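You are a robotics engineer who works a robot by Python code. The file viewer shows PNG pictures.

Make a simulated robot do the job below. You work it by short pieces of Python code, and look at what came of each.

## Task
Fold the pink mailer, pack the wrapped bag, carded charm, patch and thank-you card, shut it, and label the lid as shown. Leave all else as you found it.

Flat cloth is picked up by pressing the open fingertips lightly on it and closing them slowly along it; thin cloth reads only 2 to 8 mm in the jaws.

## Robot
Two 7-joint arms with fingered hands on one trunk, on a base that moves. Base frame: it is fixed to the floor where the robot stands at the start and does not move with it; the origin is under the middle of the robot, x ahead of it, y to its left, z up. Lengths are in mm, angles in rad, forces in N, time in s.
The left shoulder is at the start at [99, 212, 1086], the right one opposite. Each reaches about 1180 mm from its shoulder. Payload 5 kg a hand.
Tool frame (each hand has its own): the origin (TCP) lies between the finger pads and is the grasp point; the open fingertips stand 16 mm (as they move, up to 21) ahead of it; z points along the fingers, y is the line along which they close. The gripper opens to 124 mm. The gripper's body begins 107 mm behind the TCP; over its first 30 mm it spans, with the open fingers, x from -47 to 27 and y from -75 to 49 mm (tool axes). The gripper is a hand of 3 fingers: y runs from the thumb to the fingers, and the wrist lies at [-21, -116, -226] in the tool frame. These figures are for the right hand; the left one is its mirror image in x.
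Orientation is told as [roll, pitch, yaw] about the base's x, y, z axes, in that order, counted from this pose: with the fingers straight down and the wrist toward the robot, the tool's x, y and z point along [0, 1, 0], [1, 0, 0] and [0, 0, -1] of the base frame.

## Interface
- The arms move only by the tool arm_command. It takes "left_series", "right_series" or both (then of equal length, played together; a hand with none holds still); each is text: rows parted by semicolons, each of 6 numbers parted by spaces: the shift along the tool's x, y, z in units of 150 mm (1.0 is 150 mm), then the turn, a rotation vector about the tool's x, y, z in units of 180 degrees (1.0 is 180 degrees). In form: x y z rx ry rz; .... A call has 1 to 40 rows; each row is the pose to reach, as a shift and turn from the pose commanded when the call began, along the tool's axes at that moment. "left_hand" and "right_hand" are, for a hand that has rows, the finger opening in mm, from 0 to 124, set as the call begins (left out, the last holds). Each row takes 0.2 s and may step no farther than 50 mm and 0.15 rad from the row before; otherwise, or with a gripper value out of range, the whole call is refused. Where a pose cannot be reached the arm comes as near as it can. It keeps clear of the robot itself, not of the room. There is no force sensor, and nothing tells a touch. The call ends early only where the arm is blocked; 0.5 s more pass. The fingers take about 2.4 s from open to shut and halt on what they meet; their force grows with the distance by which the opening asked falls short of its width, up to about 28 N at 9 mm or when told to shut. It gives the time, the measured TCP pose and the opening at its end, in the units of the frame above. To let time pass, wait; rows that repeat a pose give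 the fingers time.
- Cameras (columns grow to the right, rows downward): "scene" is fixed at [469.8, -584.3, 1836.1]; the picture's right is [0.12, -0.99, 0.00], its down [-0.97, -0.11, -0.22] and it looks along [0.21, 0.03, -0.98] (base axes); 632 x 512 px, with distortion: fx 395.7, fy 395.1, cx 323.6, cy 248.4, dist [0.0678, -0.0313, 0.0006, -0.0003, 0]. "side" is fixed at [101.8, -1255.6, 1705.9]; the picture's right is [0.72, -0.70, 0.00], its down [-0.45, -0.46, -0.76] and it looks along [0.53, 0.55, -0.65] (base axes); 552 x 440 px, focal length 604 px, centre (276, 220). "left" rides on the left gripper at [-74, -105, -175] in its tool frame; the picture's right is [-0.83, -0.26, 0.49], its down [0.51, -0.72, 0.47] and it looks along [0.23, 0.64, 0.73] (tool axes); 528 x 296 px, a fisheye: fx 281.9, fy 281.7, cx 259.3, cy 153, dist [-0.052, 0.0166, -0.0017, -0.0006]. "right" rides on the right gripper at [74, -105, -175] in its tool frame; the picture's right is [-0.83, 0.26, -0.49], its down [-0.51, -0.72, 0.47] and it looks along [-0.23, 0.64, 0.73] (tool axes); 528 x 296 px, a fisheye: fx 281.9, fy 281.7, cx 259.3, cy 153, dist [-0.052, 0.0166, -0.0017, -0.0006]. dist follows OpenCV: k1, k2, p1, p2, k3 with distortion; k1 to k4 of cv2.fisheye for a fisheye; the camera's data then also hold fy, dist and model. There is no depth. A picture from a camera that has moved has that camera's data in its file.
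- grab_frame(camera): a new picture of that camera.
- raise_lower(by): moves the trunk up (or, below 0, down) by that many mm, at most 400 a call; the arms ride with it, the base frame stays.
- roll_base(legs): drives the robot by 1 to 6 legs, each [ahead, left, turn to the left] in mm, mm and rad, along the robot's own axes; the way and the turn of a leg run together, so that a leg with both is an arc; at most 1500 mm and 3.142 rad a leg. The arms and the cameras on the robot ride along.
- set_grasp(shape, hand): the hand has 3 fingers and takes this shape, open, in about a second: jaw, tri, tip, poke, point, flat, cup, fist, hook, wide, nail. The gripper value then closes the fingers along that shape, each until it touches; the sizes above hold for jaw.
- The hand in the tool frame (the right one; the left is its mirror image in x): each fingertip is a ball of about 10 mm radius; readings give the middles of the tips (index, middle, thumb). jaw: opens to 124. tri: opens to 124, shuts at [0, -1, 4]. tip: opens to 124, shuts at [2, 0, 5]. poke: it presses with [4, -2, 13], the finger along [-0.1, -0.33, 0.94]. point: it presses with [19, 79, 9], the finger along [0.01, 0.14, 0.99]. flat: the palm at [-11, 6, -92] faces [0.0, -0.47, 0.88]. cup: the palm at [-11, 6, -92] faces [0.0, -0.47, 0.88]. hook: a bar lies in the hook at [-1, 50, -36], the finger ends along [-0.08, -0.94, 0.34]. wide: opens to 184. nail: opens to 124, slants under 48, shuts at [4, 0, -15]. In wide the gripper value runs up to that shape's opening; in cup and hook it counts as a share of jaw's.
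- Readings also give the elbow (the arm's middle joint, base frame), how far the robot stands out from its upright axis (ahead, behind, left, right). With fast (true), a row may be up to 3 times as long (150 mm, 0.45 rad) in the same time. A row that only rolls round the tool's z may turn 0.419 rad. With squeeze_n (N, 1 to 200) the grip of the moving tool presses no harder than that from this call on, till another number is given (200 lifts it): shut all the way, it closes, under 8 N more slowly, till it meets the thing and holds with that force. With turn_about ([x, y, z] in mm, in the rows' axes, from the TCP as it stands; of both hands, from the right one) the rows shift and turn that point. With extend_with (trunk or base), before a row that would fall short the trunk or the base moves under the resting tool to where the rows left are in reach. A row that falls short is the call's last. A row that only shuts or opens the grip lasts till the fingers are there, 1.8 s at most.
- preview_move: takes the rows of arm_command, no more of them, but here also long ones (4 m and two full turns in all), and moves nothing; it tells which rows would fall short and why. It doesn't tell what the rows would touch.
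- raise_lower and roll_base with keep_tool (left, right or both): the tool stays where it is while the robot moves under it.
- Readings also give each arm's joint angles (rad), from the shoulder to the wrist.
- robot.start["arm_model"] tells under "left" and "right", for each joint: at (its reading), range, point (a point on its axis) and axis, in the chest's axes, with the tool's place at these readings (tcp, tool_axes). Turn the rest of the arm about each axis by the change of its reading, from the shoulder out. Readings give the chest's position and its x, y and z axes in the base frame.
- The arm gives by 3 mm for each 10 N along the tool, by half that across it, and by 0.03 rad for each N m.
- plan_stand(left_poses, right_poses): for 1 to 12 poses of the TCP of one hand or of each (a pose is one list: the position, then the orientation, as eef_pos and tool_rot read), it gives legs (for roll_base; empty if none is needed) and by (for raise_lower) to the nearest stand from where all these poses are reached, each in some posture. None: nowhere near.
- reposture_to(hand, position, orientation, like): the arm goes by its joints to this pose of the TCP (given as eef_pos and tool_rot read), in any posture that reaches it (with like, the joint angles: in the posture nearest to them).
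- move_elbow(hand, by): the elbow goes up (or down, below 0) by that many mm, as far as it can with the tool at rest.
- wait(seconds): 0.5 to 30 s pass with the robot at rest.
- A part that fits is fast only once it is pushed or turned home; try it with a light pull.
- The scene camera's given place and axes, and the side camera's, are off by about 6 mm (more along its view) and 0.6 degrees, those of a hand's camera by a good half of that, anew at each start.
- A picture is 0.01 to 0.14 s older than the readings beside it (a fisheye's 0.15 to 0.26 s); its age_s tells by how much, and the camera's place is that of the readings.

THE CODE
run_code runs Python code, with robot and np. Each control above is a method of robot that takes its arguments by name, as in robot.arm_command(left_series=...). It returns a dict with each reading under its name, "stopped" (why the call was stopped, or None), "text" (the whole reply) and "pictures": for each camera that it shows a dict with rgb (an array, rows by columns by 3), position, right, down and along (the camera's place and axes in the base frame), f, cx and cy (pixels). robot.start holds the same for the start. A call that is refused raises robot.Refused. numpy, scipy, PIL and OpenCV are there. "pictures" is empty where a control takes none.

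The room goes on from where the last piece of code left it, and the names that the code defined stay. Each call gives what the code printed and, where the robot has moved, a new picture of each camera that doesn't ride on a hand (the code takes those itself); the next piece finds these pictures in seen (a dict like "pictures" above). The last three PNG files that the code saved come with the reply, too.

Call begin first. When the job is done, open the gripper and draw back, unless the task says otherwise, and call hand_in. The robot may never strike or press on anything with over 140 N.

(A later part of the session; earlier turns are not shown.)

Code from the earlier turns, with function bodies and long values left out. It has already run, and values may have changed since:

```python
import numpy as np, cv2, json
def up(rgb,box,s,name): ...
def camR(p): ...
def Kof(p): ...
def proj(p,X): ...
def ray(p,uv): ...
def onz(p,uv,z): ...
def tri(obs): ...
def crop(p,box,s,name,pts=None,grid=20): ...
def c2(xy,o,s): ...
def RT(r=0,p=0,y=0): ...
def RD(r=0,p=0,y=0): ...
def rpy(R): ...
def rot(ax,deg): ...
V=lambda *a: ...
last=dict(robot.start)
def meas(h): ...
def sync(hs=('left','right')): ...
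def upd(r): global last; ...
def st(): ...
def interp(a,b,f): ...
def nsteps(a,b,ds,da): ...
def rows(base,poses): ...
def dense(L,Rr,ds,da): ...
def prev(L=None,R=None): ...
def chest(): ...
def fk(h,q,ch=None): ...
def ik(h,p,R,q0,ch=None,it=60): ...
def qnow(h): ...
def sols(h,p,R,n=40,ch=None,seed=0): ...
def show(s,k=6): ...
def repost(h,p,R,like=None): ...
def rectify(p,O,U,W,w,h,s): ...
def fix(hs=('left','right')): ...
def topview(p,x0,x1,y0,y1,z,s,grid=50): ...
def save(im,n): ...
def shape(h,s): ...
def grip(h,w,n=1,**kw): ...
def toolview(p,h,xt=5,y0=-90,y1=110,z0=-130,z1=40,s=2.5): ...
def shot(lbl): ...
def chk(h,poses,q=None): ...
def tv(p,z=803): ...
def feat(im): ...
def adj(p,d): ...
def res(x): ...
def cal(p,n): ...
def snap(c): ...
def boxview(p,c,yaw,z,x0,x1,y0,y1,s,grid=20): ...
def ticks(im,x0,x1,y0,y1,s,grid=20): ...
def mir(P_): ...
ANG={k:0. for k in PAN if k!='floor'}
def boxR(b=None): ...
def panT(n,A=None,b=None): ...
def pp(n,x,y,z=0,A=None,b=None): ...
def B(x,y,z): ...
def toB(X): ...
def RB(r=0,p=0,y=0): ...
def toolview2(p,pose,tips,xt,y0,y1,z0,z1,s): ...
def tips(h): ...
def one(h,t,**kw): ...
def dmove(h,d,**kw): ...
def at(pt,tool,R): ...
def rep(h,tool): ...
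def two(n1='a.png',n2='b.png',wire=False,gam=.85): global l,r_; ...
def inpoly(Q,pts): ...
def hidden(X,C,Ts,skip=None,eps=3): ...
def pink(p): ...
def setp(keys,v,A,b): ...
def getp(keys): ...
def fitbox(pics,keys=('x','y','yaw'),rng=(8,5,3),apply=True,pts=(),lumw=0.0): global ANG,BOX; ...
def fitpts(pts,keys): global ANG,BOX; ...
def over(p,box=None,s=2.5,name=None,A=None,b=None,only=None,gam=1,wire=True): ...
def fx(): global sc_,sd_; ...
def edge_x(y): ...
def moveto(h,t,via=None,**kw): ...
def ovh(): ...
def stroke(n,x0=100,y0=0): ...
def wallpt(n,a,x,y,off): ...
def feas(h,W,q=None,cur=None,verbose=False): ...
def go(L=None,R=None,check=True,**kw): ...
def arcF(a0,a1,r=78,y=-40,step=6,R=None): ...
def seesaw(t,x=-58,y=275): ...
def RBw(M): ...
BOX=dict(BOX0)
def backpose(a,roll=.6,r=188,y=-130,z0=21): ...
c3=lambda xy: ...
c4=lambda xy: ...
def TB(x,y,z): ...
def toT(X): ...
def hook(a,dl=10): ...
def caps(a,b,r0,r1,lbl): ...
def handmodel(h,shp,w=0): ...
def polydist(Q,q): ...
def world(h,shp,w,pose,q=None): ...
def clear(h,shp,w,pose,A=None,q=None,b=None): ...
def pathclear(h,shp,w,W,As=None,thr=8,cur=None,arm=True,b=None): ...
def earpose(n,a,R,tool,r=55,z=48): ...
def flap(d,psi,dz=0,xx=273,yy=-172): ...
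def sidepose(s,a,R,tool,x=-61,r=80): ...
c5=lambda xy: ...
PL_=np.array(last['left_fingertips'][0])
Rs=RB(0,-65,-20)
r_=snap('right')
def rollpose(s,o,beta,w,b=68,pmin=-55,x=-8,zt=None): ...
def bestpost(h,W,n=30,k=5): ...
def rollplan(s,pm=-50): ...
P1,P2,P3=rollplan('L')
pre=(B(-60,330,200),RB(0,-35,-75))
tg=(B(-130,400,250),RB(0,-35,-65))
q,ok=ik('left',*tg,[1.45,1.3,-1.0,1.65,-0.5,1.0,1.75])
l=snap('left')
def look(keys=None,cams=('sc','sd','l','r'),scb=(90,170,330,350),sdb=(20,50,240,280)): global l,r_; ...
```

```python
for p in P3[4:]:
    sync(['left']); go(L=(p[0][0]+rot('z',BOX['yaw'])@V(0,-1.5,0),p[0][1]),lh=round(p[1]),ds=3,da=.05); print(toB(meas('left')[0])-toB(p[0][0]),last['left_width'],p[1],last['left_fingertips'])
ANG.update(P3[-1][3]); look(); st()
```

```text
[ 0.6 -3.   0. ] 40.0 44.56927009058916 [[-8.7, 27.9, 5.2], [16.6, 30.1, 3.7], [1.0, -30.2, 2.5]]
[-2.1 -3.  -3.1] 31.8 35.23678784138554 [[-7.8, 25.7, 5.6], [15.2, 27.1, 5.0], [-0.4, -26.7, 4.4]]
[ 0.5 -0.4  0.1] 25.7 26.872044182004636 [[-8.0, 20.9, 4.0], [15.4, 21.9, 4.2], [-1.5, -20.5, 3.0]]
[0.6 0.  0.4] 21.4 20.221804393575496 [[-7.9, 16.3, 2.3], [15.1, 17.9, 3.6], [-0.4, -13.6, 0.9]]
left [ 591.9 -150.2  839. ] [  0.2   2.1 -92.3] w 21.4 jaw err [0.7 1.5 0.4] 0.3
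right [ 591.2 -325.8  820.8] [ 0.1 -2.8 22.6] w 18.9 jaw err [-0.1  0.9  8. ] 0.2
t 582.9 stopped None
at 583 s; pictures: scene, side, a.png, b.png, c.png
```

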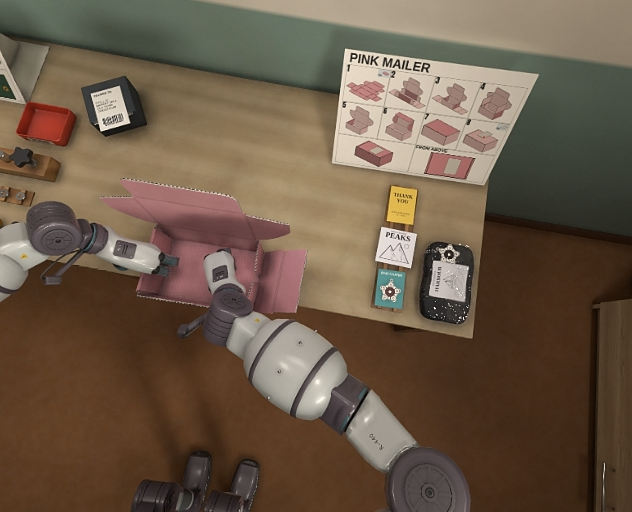

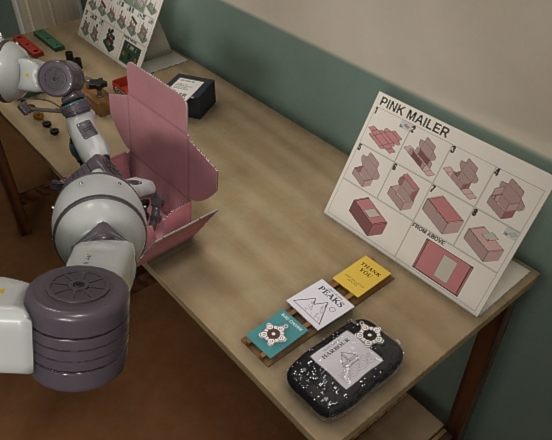

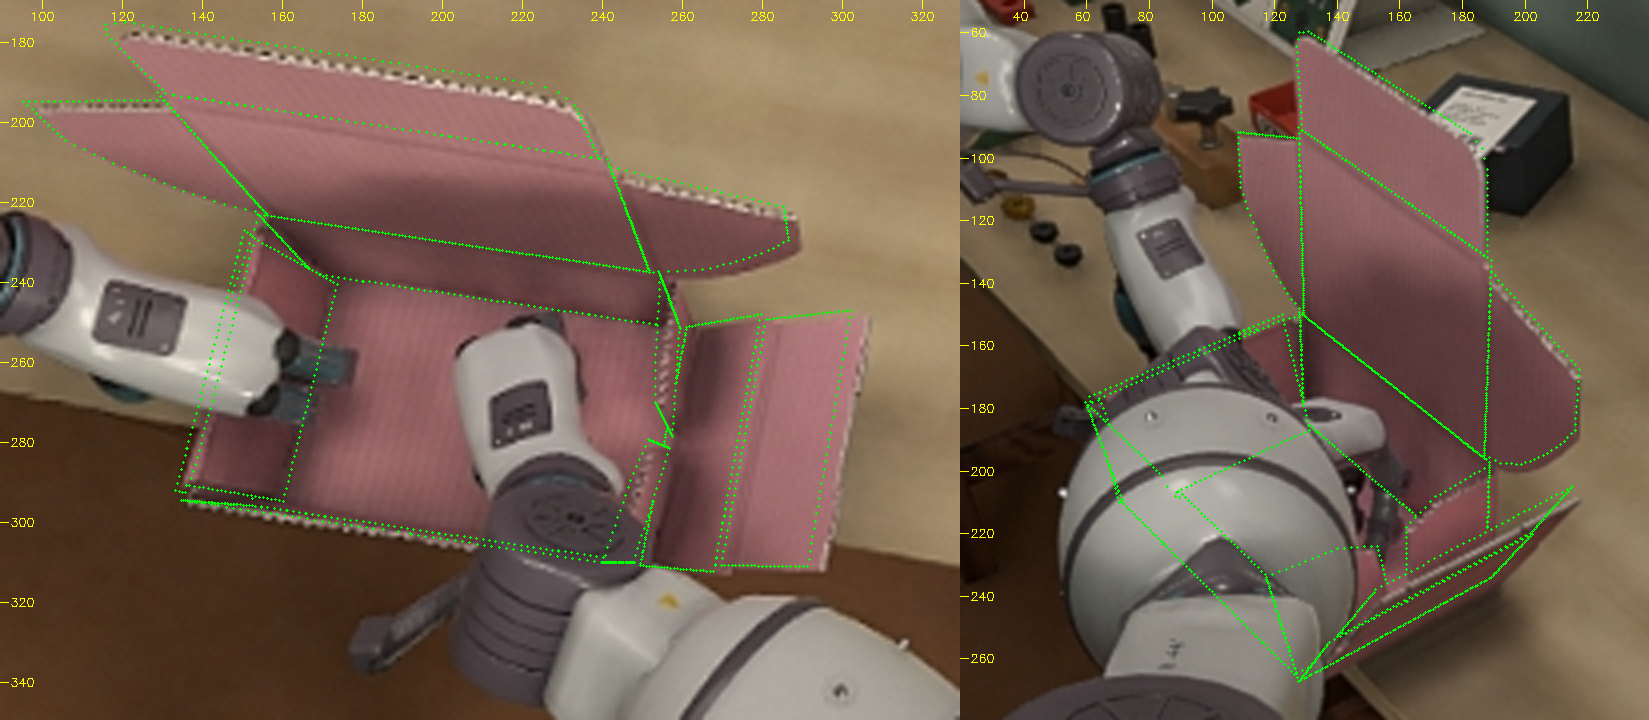

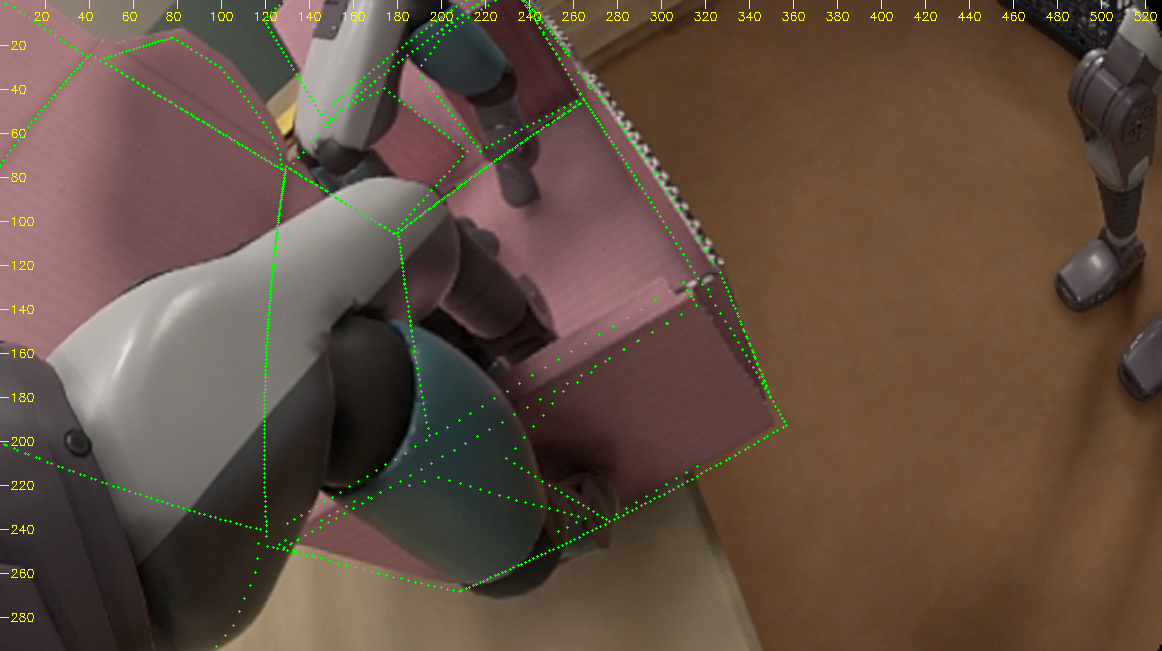

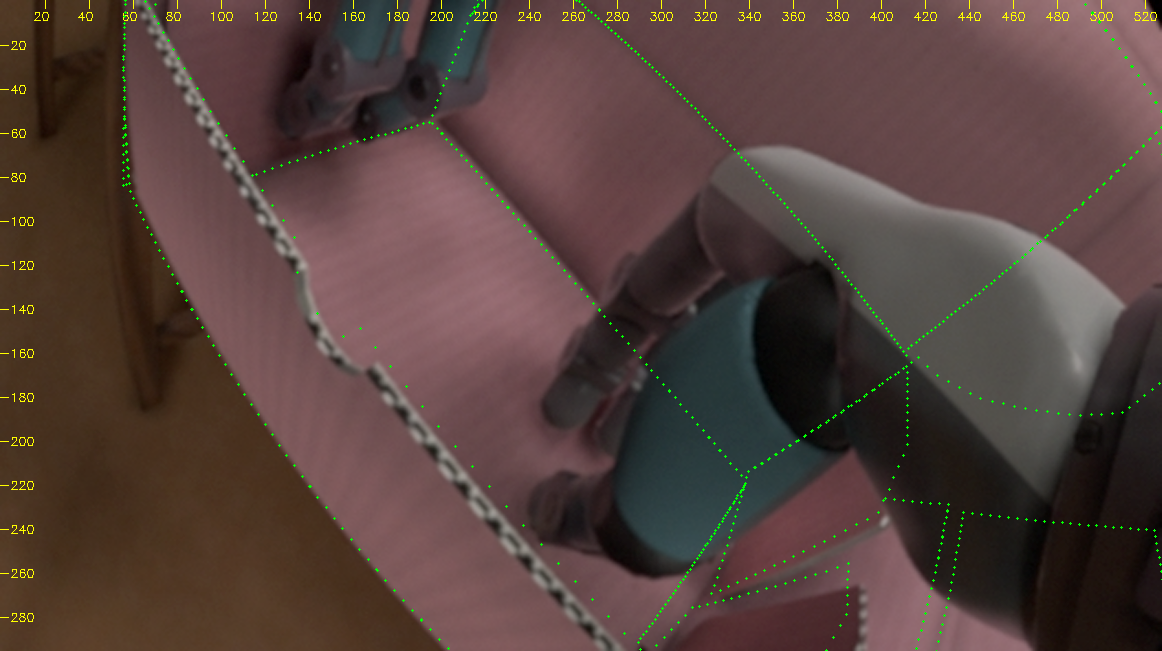

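```python
ANG.update(oL=90,rL=90,iL=90,eFL=90,eBL=90); BOX['c']=BOX['c']+V(0,-6,0)
fitbox([sc_,sd_,l,r_],('x','y','yaw','B','lid','F','oR')); print([toB(t) for t in tips('left')],toB(meas('left')[0]))
sync(['left']); go(L=(B(-6,123.5,37),RB(0,0,-90)),lh=8,ds=3,da=.03); print(last['left_width'],last['left_fingertips'])
grip('left',0,n=3); print(last['left_width'],last['left_fingertips'],[toB(t) for t in tips('left')])
look(('x','y','yaw','B','lid','F')); st()
```

```text
fit {'x': 593.2, 'y': -271.0, 'yaw': -2.8, 'B': 82.6, 'lid': 0.7, 'F': 86.6, 'oR': 52.4} n 514 med 0.69
[array([-14.9, 104.4,  36.3]), array([  8.1, 103. ,  35. ]), array([ -7.7, 134.3,  38.8])] [ -7.1 120.6  39.2]
16.4 [[-7.9, 14.1, 4.3], [16.9, 15.3, 2.8], [-1.0, -11.5, 1.0]]
16.2 [[-7.9, 14.1, 4.3], [16.9, 15.3, 2.8], [-1.0, -11.5, 1.0]] [array([-15. , 109. ,  36.6]), array([  9.8, 107.8,  38.2]), array([ -8.2, 134.6,  39.7])]
fit {'x': 593.7, 'y': -270.6, 'yaw': -2.8, 'B': 82.4, 'lid': 1.2, 'F': 86.4} n 503 med 0.72
left [ 592.  -147.7  840.6] [  0.3  -0.4 -92.8] w 16.2 jaw err [-1.2 -0.3  3.8] 0.5
right [ 591.2 -325.9  821.1] [ 0.2 -2.9 22.5] w 17.9 jaw err [-0.1  0.8  8.3] 0.2
t 584.5 stopped None
at 585 s; pictures: scene, side, a.png, b.png, c.png
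```

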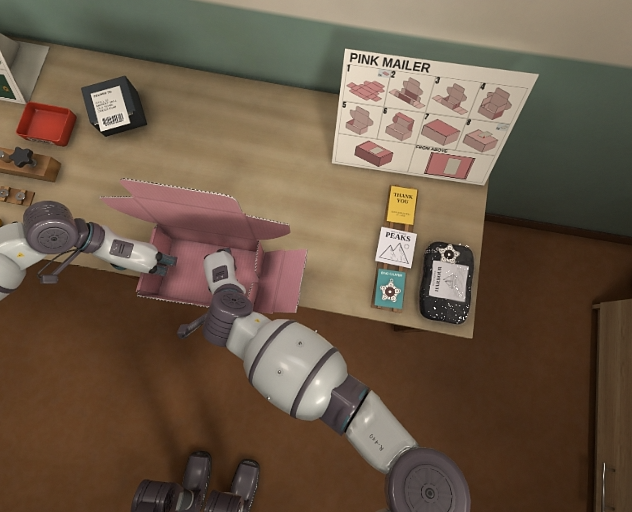

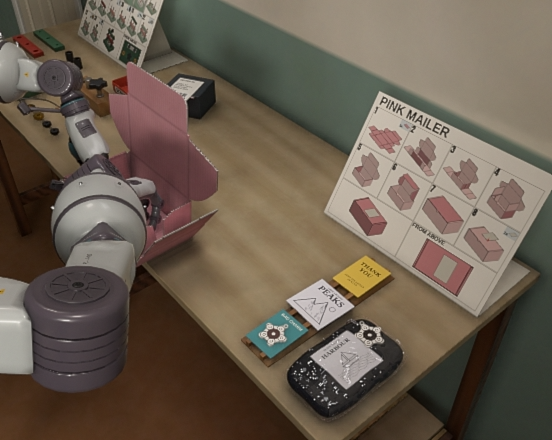

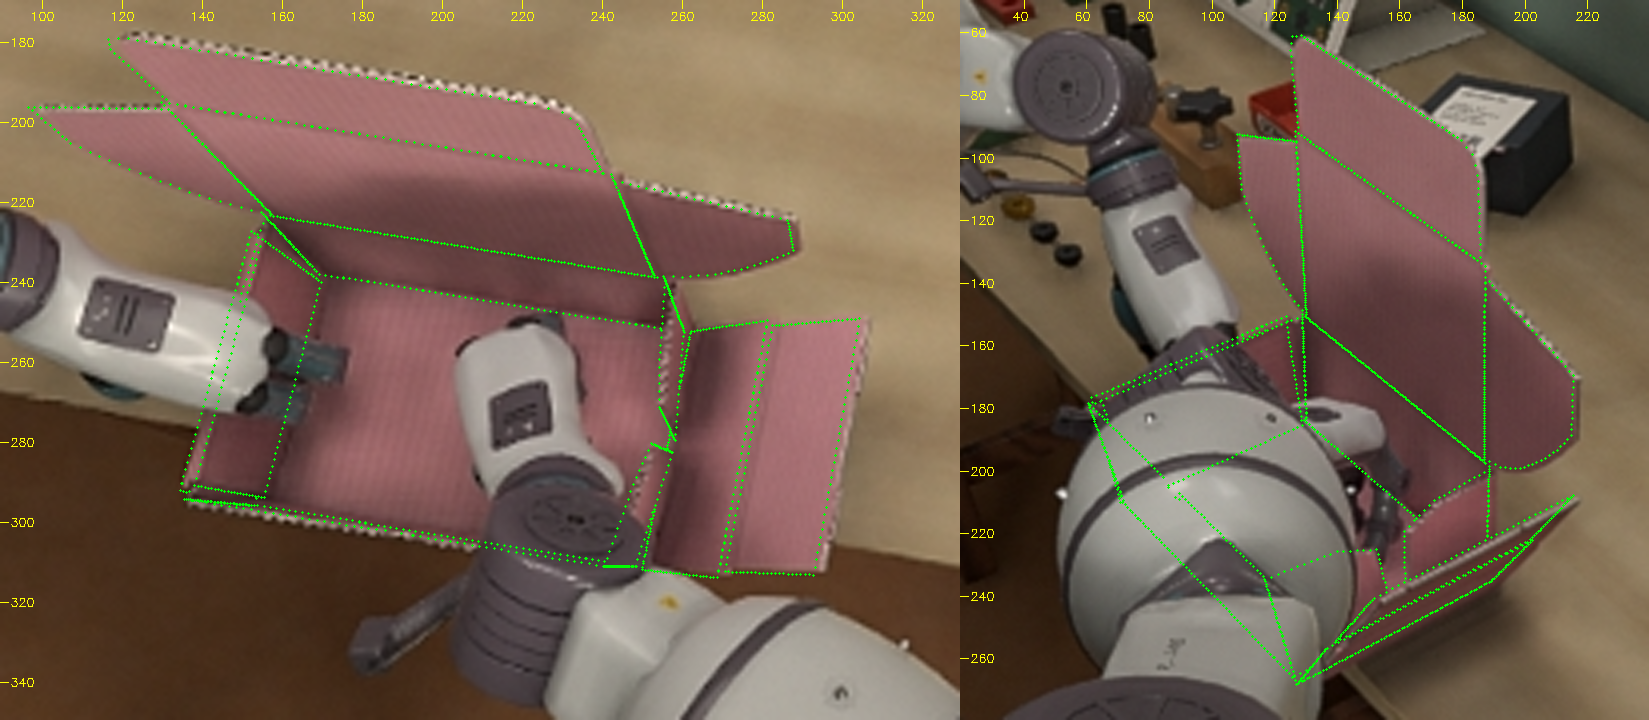

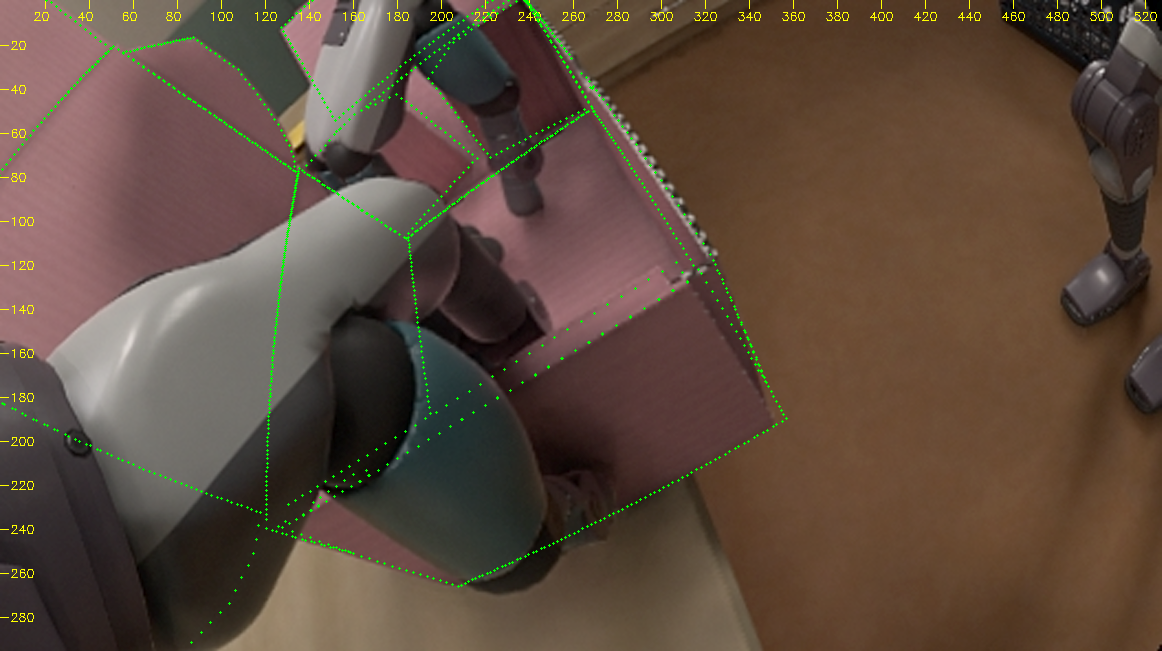

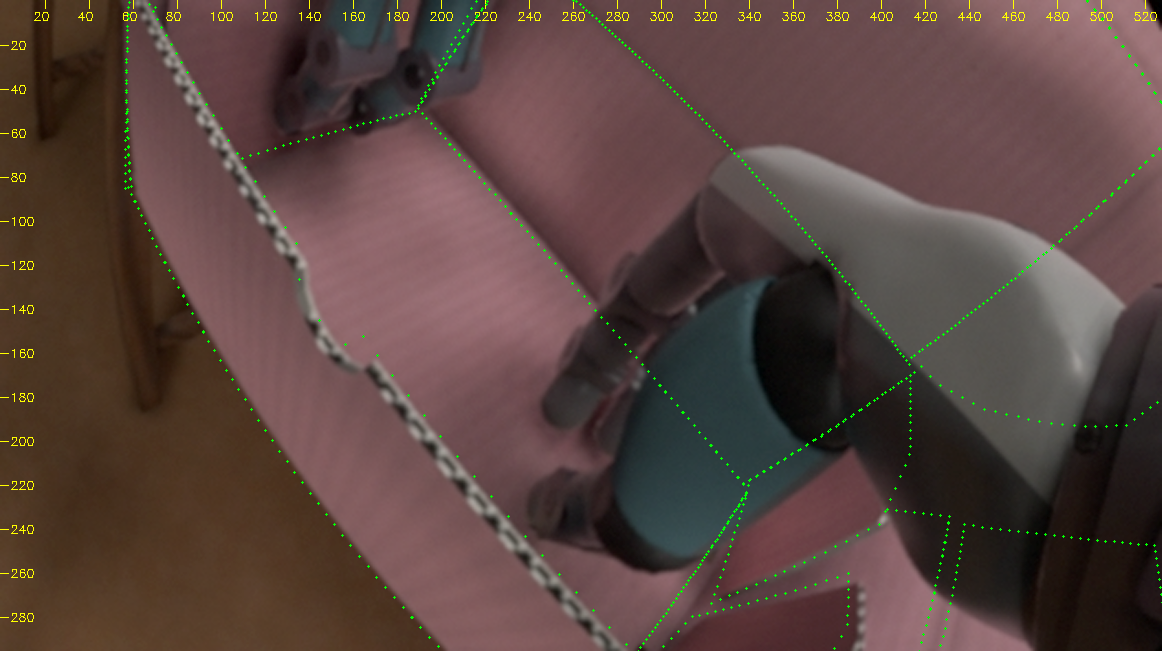

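```python
sync(['left']); grip('left',30,n=2); grip('left',50,n=2)
r_=snap('right'); over(r_,(60,0,300,150),4.5,'d.png',wire=False,gam=.7)
go(L=[(B(-10,123,140),RB(0,0,-90)),(B(-50,170,210),RB(0,5,-70))],ds=20)
look(('x','y','yaw','B','lid','F','oL'))
over(r_,(60,0,300,150),4.5,'c.png',wire=False,gam=.7)
```

```text
fit {'x': 594.1, 'y': -274.6, 'yaw': -2.7, 'B': 83.1, 'lid': 0.3, 'F': 86.2, 'oL': 87.0} n 586 med 0.57
at 590 s; pictures: scene, side, a.png, b.png, c.png
```

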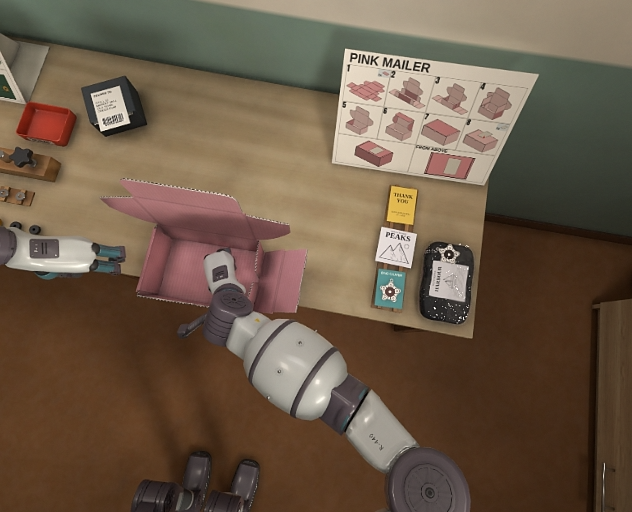

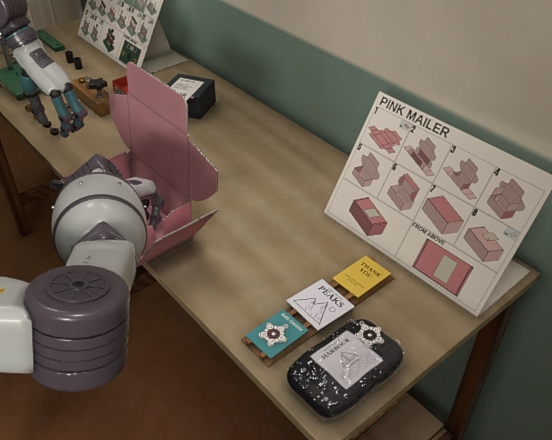

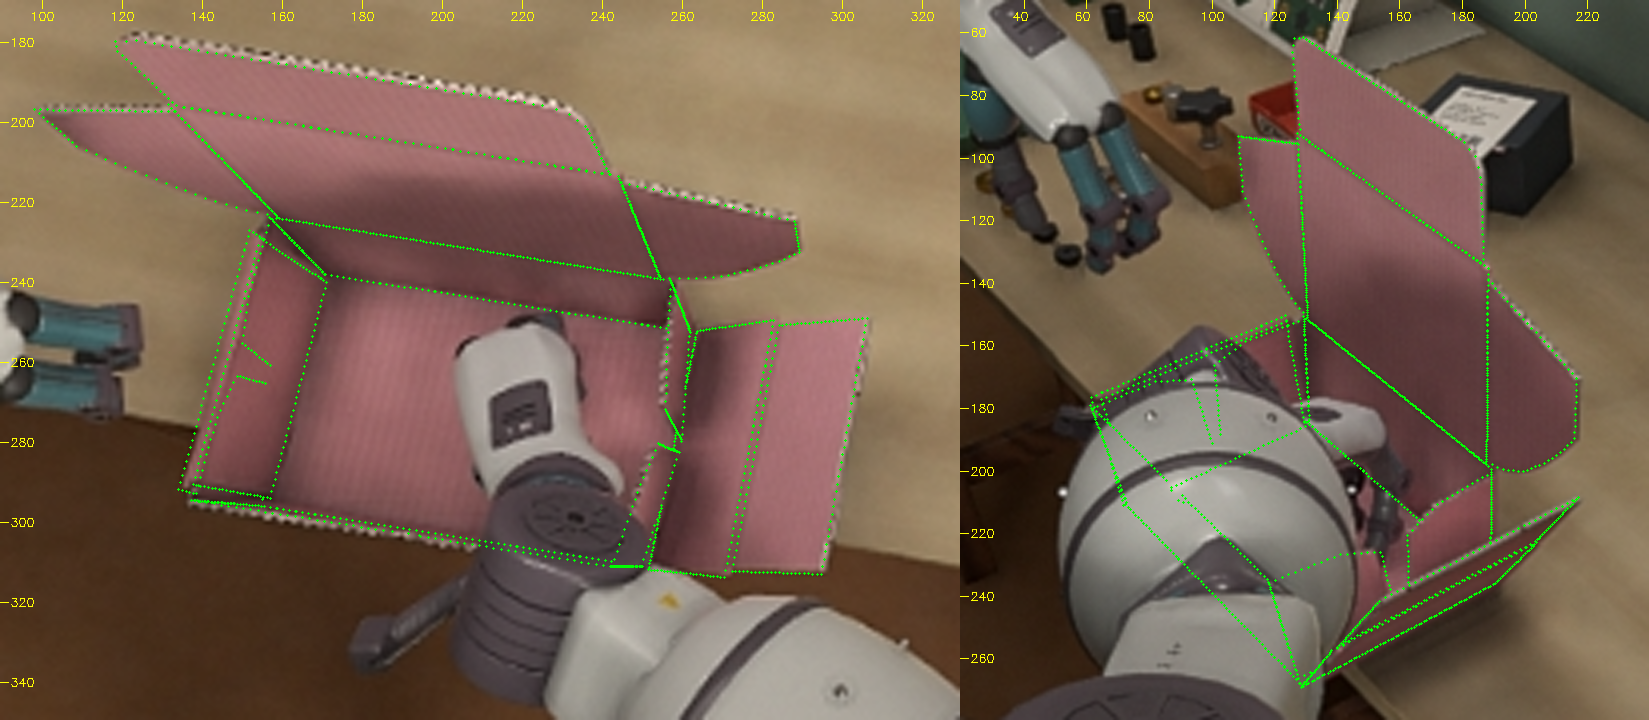

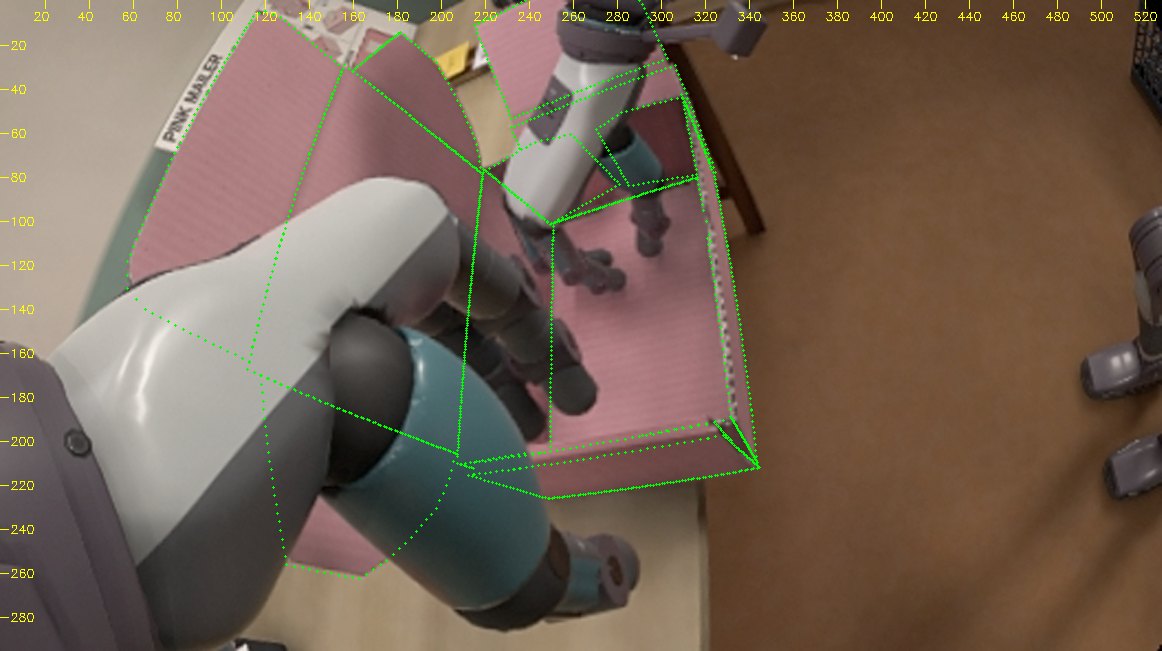

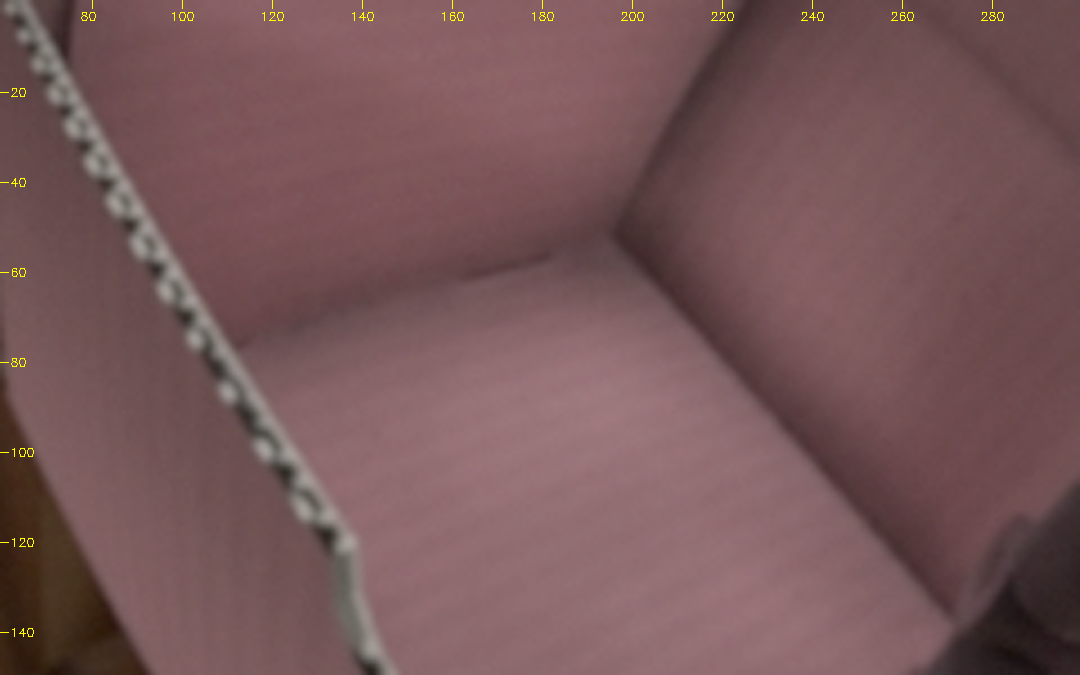

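```python
ANG['oL']=89
WR=[(B(-2,-55,130),RB(0,-3,25)),(B(-40,-70,230),RB(0,-3,25)),(B(-120,-330,280),RB(0,-10,35))]
pathclear('right','jaw',18,WR); go(R=WR)
go(L=(B(-130,280,260),RB(0,0,-60)))
tg=(B(-130,260,260),RB(0,-3,-30))
q,ok=ik('left',*tg,[1.9,1.1,-1.4,2.0,1.3,-1.1,0.4]); print(ok,q.round(2).tolist(),fk('left',q)[2][3])
repost('left',*tg,like=q)
fx(); fitbox([sc_,sd_],('x','y','yaw','B','lid','oR'))
Rl=RB(0,-3,-25)
WL=[(B(-40,60,230),Rl),(B(-2,58,130),Rl),(B(-2,58,32),Rl)]
pathclear('left','jaw',18,WL,thr=15); go(L=WL,lh=18); fix(['left']); go(L=(B(-2,58,13),Rl),ds=6); st()
P1,P2,P3=rollplan('R')
pre=(B(-60,-330,200),RB(0,-35,75))
print(qnow('right').round(2).tolist()); feas('right',[pre]+[p[0] for p in P1+P2+P3],verbose=True)
o=bestpost('right',[pre,P1[0][0],P1[3][0],P1[-1][0],P2[-1][0],P3[-1][0]],n=30,k=6)
```

```text
right clear: 
True [1.97, 1.32, -1.31, 2.23, 1.36, -1.08, 0.45] [ 105.   418.1 1211.8]
fit {'x': 593.9, 'y': -274.7, 'yaw': -2.6, 'B': 82.9, 'lid': 0.5, 'oR': 52.6} n 452 med 0.49
left clear: thumbtip/floor 15@2
left [ 594.7 -219.8  819.6] [ -0.2  -2.9 -27.3] w 18.7 jaw err [ 0.2 -3.1  6.8] 0.4
right [ 458.  -600.8 1080.9] [ -0.1 -10.   32.4] w 19.7 jaw err [-0.7 -2.2  1.1] 0.1
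t 605.3 stopped None
[2.18, 1.46, -1.53, 2.13, 1.61, -0.87, 0.07]
right ok margin 0.00 lowest elbow 1049 [2.0, 0.74, -1.78, 1.53, 2.05, -0.92, -1.01]
0.49 973 [1.23, 1.17, -0.66, 1.62, -0.71, 1.1, 1.87] [1.65, 0.72, -1.24, 1.53, -1.42, 1.19, 2.23]
0.45 951 [1.14, 1.12, -0.51, 1.62, -0.8, 1.15, 1.93] [1.57, 0.7, -1.11, 1.53, -1.49, 1.27, 2.24]
0.20 860 [0.99, 0.66, 0.1, 1.62, 1.84, -1.58, -0.96] [1.26, 0.46, -0.54, 1.53, 1.28, -1.64, -0.94]
0.00 1049 [1.88, 1.29, -1.53, 1.62, 2.8, -0.97, -1.53] [2.0, 0.74, -1.77, 1.53, 2.05, -0.93, -1.01]
0.00 1235 [-0.3, 2.35, 0.04, 1.62, 0.73, 1.11, 0.81] [-0.77, 2.57, 0.76, 1.53, -0.49, 0.67, 1.78]
0.00 1237 [-0.3, 2.37, 0.01, 1.62, 0.76, 1.13, 0.79] [-0.77, 2.57, 0.76, 1.53, -0.49, 0.67, 1.78]
at 605 s; pictures: scene, side
```

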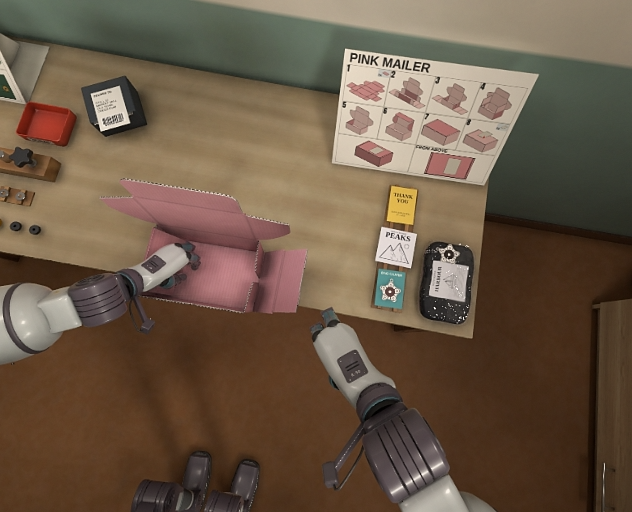

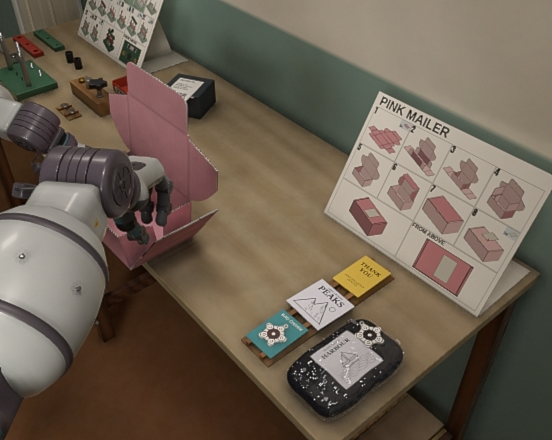

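```python
P1,P2,P3=rollplan('R',pm=-43)
tg=(B(-130,-400,270),RB(0,-35,65))
q,ok=ik('right',*tg,[1.36,1.5,-0.97,1.83,-0.34,0.87,1.7]); print(ok,q.round(2).tolist())
go(R=(B(-130,-400,280),RB(0,-10,35))); repost('right',*tg,like=q)
s0=(P1[0][0][0]+V(0,-20,25),P1[0][0][1])
feas('right',[pre,s0]+[p[0] for p in P1[1:]+P2+P3],verbose=True); chk('right',[pre,s0,P1[1][0]])
pathclear('right','jaw',74,[pre,s0]+[p[0] for p in P1[1:]+P2],[{},{}]+[p[3] for p in P1[1:]+P2],thr=8)
go(R=[pre,s0],rh=74); fix(['right']); print(last['right_elbow'])
go(R=[p[0] for p in P1[1:]],ds=10,da=.07); sync(['right'])
go(R=[p[0] for p in P2[:4]],ds=8,da=.06); sync(['right'])
go(R=[p[0] for p in P2[4:]],ds=8,da=.06); ANG.update(P2[-1][3]); look(); st()
```

```text
True [1.4, 1.54, -0.94, 1.8, -0.4, 0.91, 1.77]
right ok margin 0.51 lowest elbow 1109 [2.2, 0.69, -2.06, 1.54, -0.87, 0.8, 2.02]
right True [1.89, 1.29, -1.52, 1.63, -0.35, 0.97, 1.62] elb [  41.  -908.4 1180.1] wr [ 471.1 -821.8 1118.1]
right True [1.74, 0.99, -1.52, 1.15, -0.2, 1.38, 1.31] elb [ 158.  -844.8 1114.6] wr [ 582.2 -835.4  987.1]
right True [1.74, 0.98, -1.52, 1.23, -0.21, 1.28, 1.33] elb [ 161.5 -842.3 1113.7] wr [ 583.4 -790.8  988.5]
right clear: middle2/iR -8@2, thumbtip/eFR -5@14, middletip/iR -5@2, index2/iR -4@2, indextip/iR -3@2, thumbtip/oR 0@14, middle1/iR 3@2, index1/iR 4@2, thumb2/eFR 7@14, thumbtip/rR 7@11
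[160.4, -844.2, 1107.3]
left [ 594.8 -219.8  821.5] [ -0.2  -2.7 -27.3] w 16.4 jaw err [ 0.3 -3.1  8.7] 0.5
right [ 581.9 -370.9  900.7] [ -0.  -24.3  87.7] w 73.8 jaw err [0.5 0.3 0.8] 0.4
t 623.4 stopped None
at 623 s; pictures: scene, side, a.png, b.png, c.png
```

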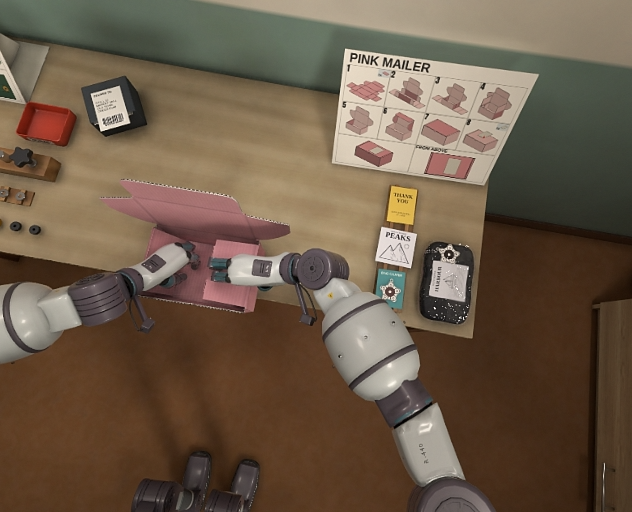

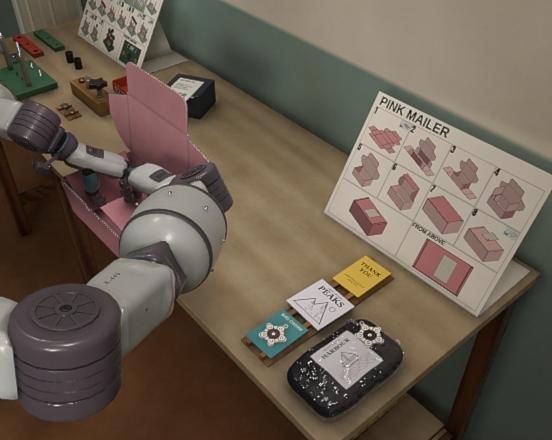

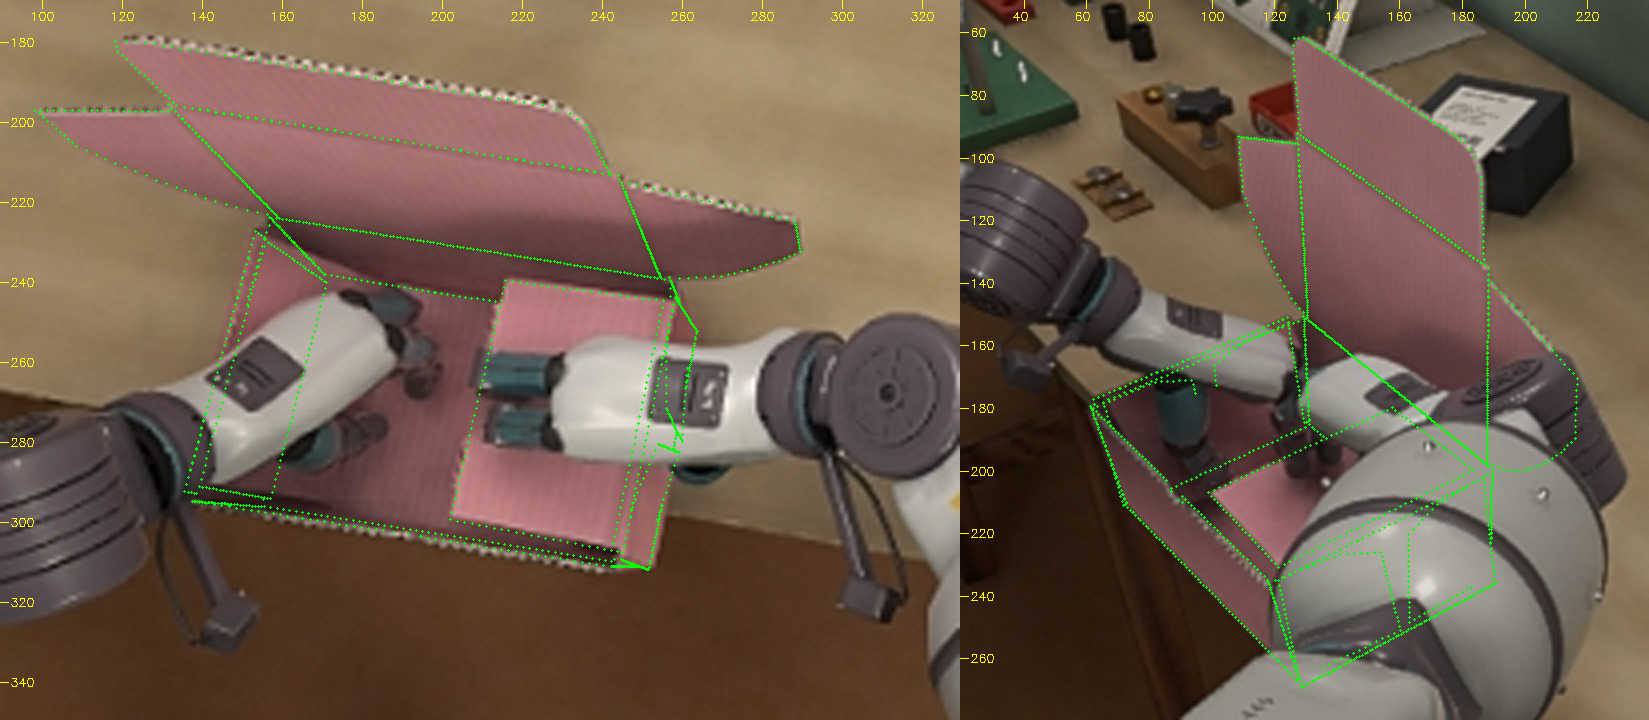

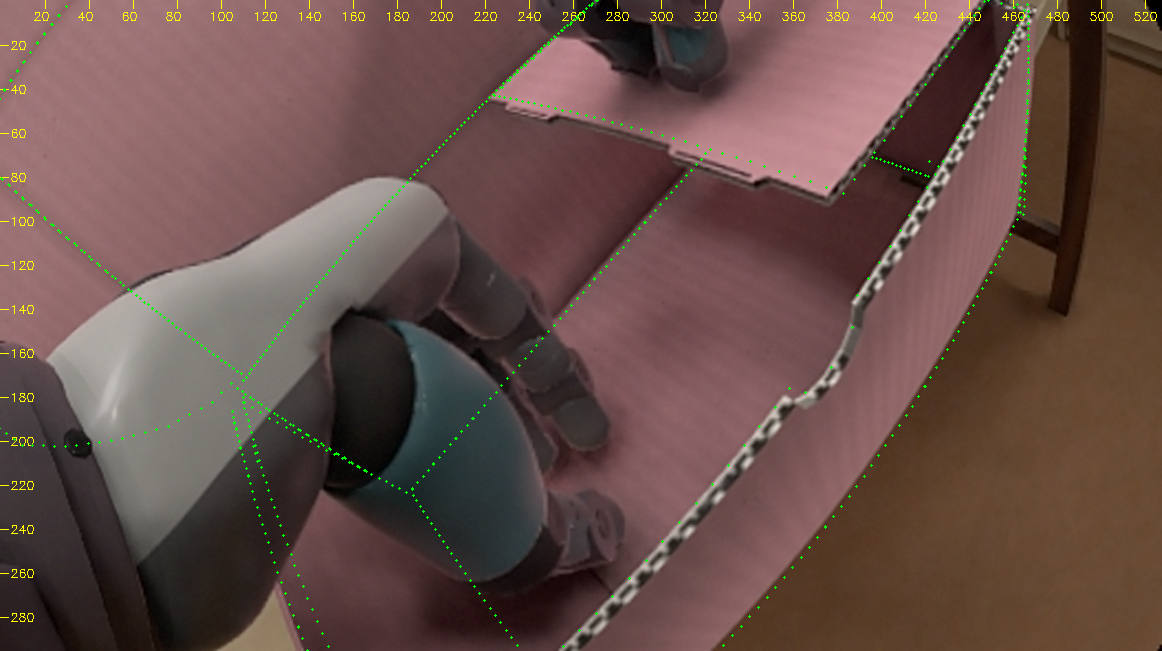

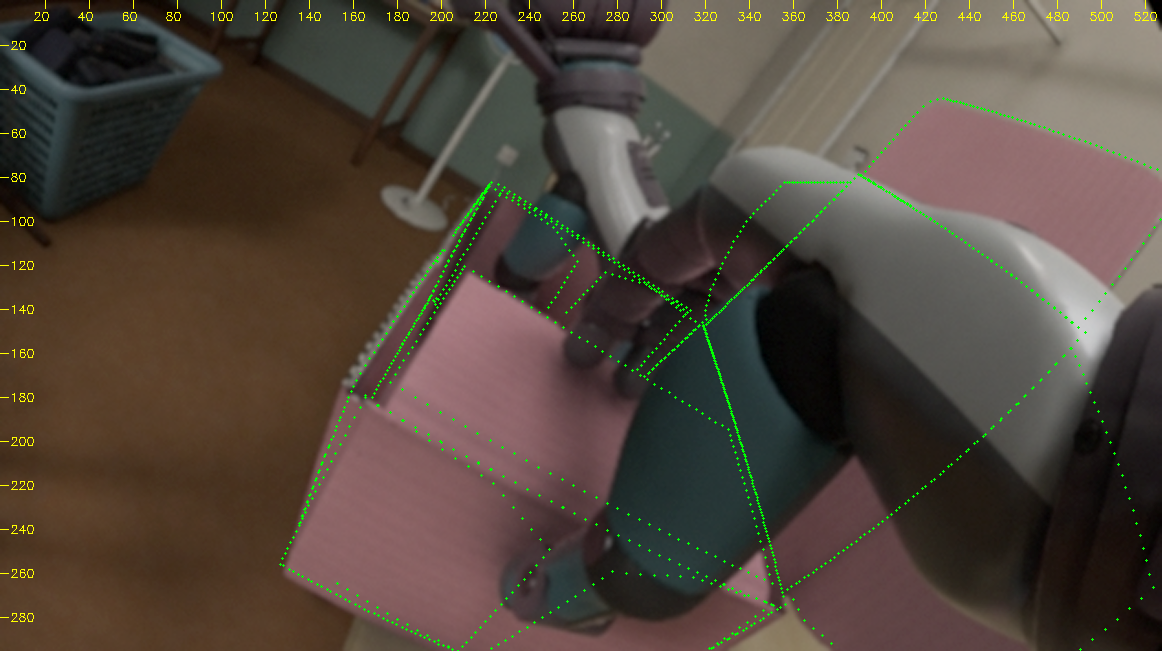

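```python
for i,p in enumerate(P3):
    sync(['right']); go(R=(p[0][0]+rot('z',BOX['yaw'])@V(0,-1.0 if i>3 else 0,0),p[0][1]),rh=round(p[1]),ds=4,da=.05); print(toB(meas('right')[0])-toB(p[0][0]),last['right_width'],round(p[1]),last['right_fingertips'])
sync(['right']); go(R=(B(-7,-123,36),RB(0,0,90)),rh=8,ds=3,da=.03); print(last['right_width'],last['right_fingertips'])
grip('right',0,n=4); print(last['right_width'],last['right_fingertips'],[toB(t) for t in tips('right')])
ANG.update(oR=89,rR=90,iR=90,eFR=90,eBR=90)
sync(['right']); grip('right',30,n=2); grip('right',50,n=2)
go(R=[(B(-10,-123,140),RB(0,0,90)),(B(-60,-220,220),RB(0,0,80))],ds=20)
look(('x','y','yaw','B','lid','F','oR'))
```

```text
[-0.5 -1.  -1.7] 63.9 68 [[7.3, 40.9, 4.6], [-15.9, 42.9, 5.6], [-0.1, -42.6, 3.3]]
[0.3 2.4 1.4] 65.7 65 [[7.6, 41.5, 4.9], [-16.4, 41.7, 4.8], [-0.3, -43.9, 4.7]]
[-2.1 -0.4  0.4] 53.9 60 [[8.3, 35.5, 4.9], [-16.3, 36.8, 2.8], [-0.3, -39.2, 3.7]]
[ 1.6 -2.1  0.1] 51.3 53 [[7.4, 34.2, 4.4], [-16.4, 35.3, 4.1], [-0.3, -36.0, 2.8]]
[-0.6 -1.5 -0.7] 42.6 45 [[8.2, 27.1, 3.6], [-16.1, 28.3, 4.4], [0.5, -29.6, 2.8]]
[ 0.  -2.3  1.2] 32.4 35 [[8.3, 22.1, 3.2], [-15.9, 23.8, 4.1], [-0.1, -27.6, 3.1]]
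[ 0.2 -2.5  2.4] 26.0 27 [[8.1, 15.1, 2.3], [-17.4, 16.9, 1.7], [-0.6, -19.1, 2.3]]
[0.7 2.  2.4] 23.0 20 [[8.1, 14.8, 2.6], [-15.7, 16.0, 3.2], [-0.1, -20.8, 3.3]]
17.4 [[8.2, 10.9, 2.2], [-16.5, 11.4, 1.7], [-0.6, -11.8, 0.3]]
17.5 [[8.2, 10.9, 2.2], [-16.5, 11.4, 1.7], [-0.6, -11.8, 0.3]] [array([ -16.6, -111.2,   36.4]), array([   8.1, -110.7,   37. ]), array([  -7.7, -133.9,   38.3])]
fit {'x': 592.3, 'y': -275.5, 'yaw': -2.4, 'B': 84.1, 'lid': -0.6, 'F': 86.3, 'oR': 80.1} n 457 med 0.53
at 641 s; pictures: scene, side, a.png, b.png, c.png
```

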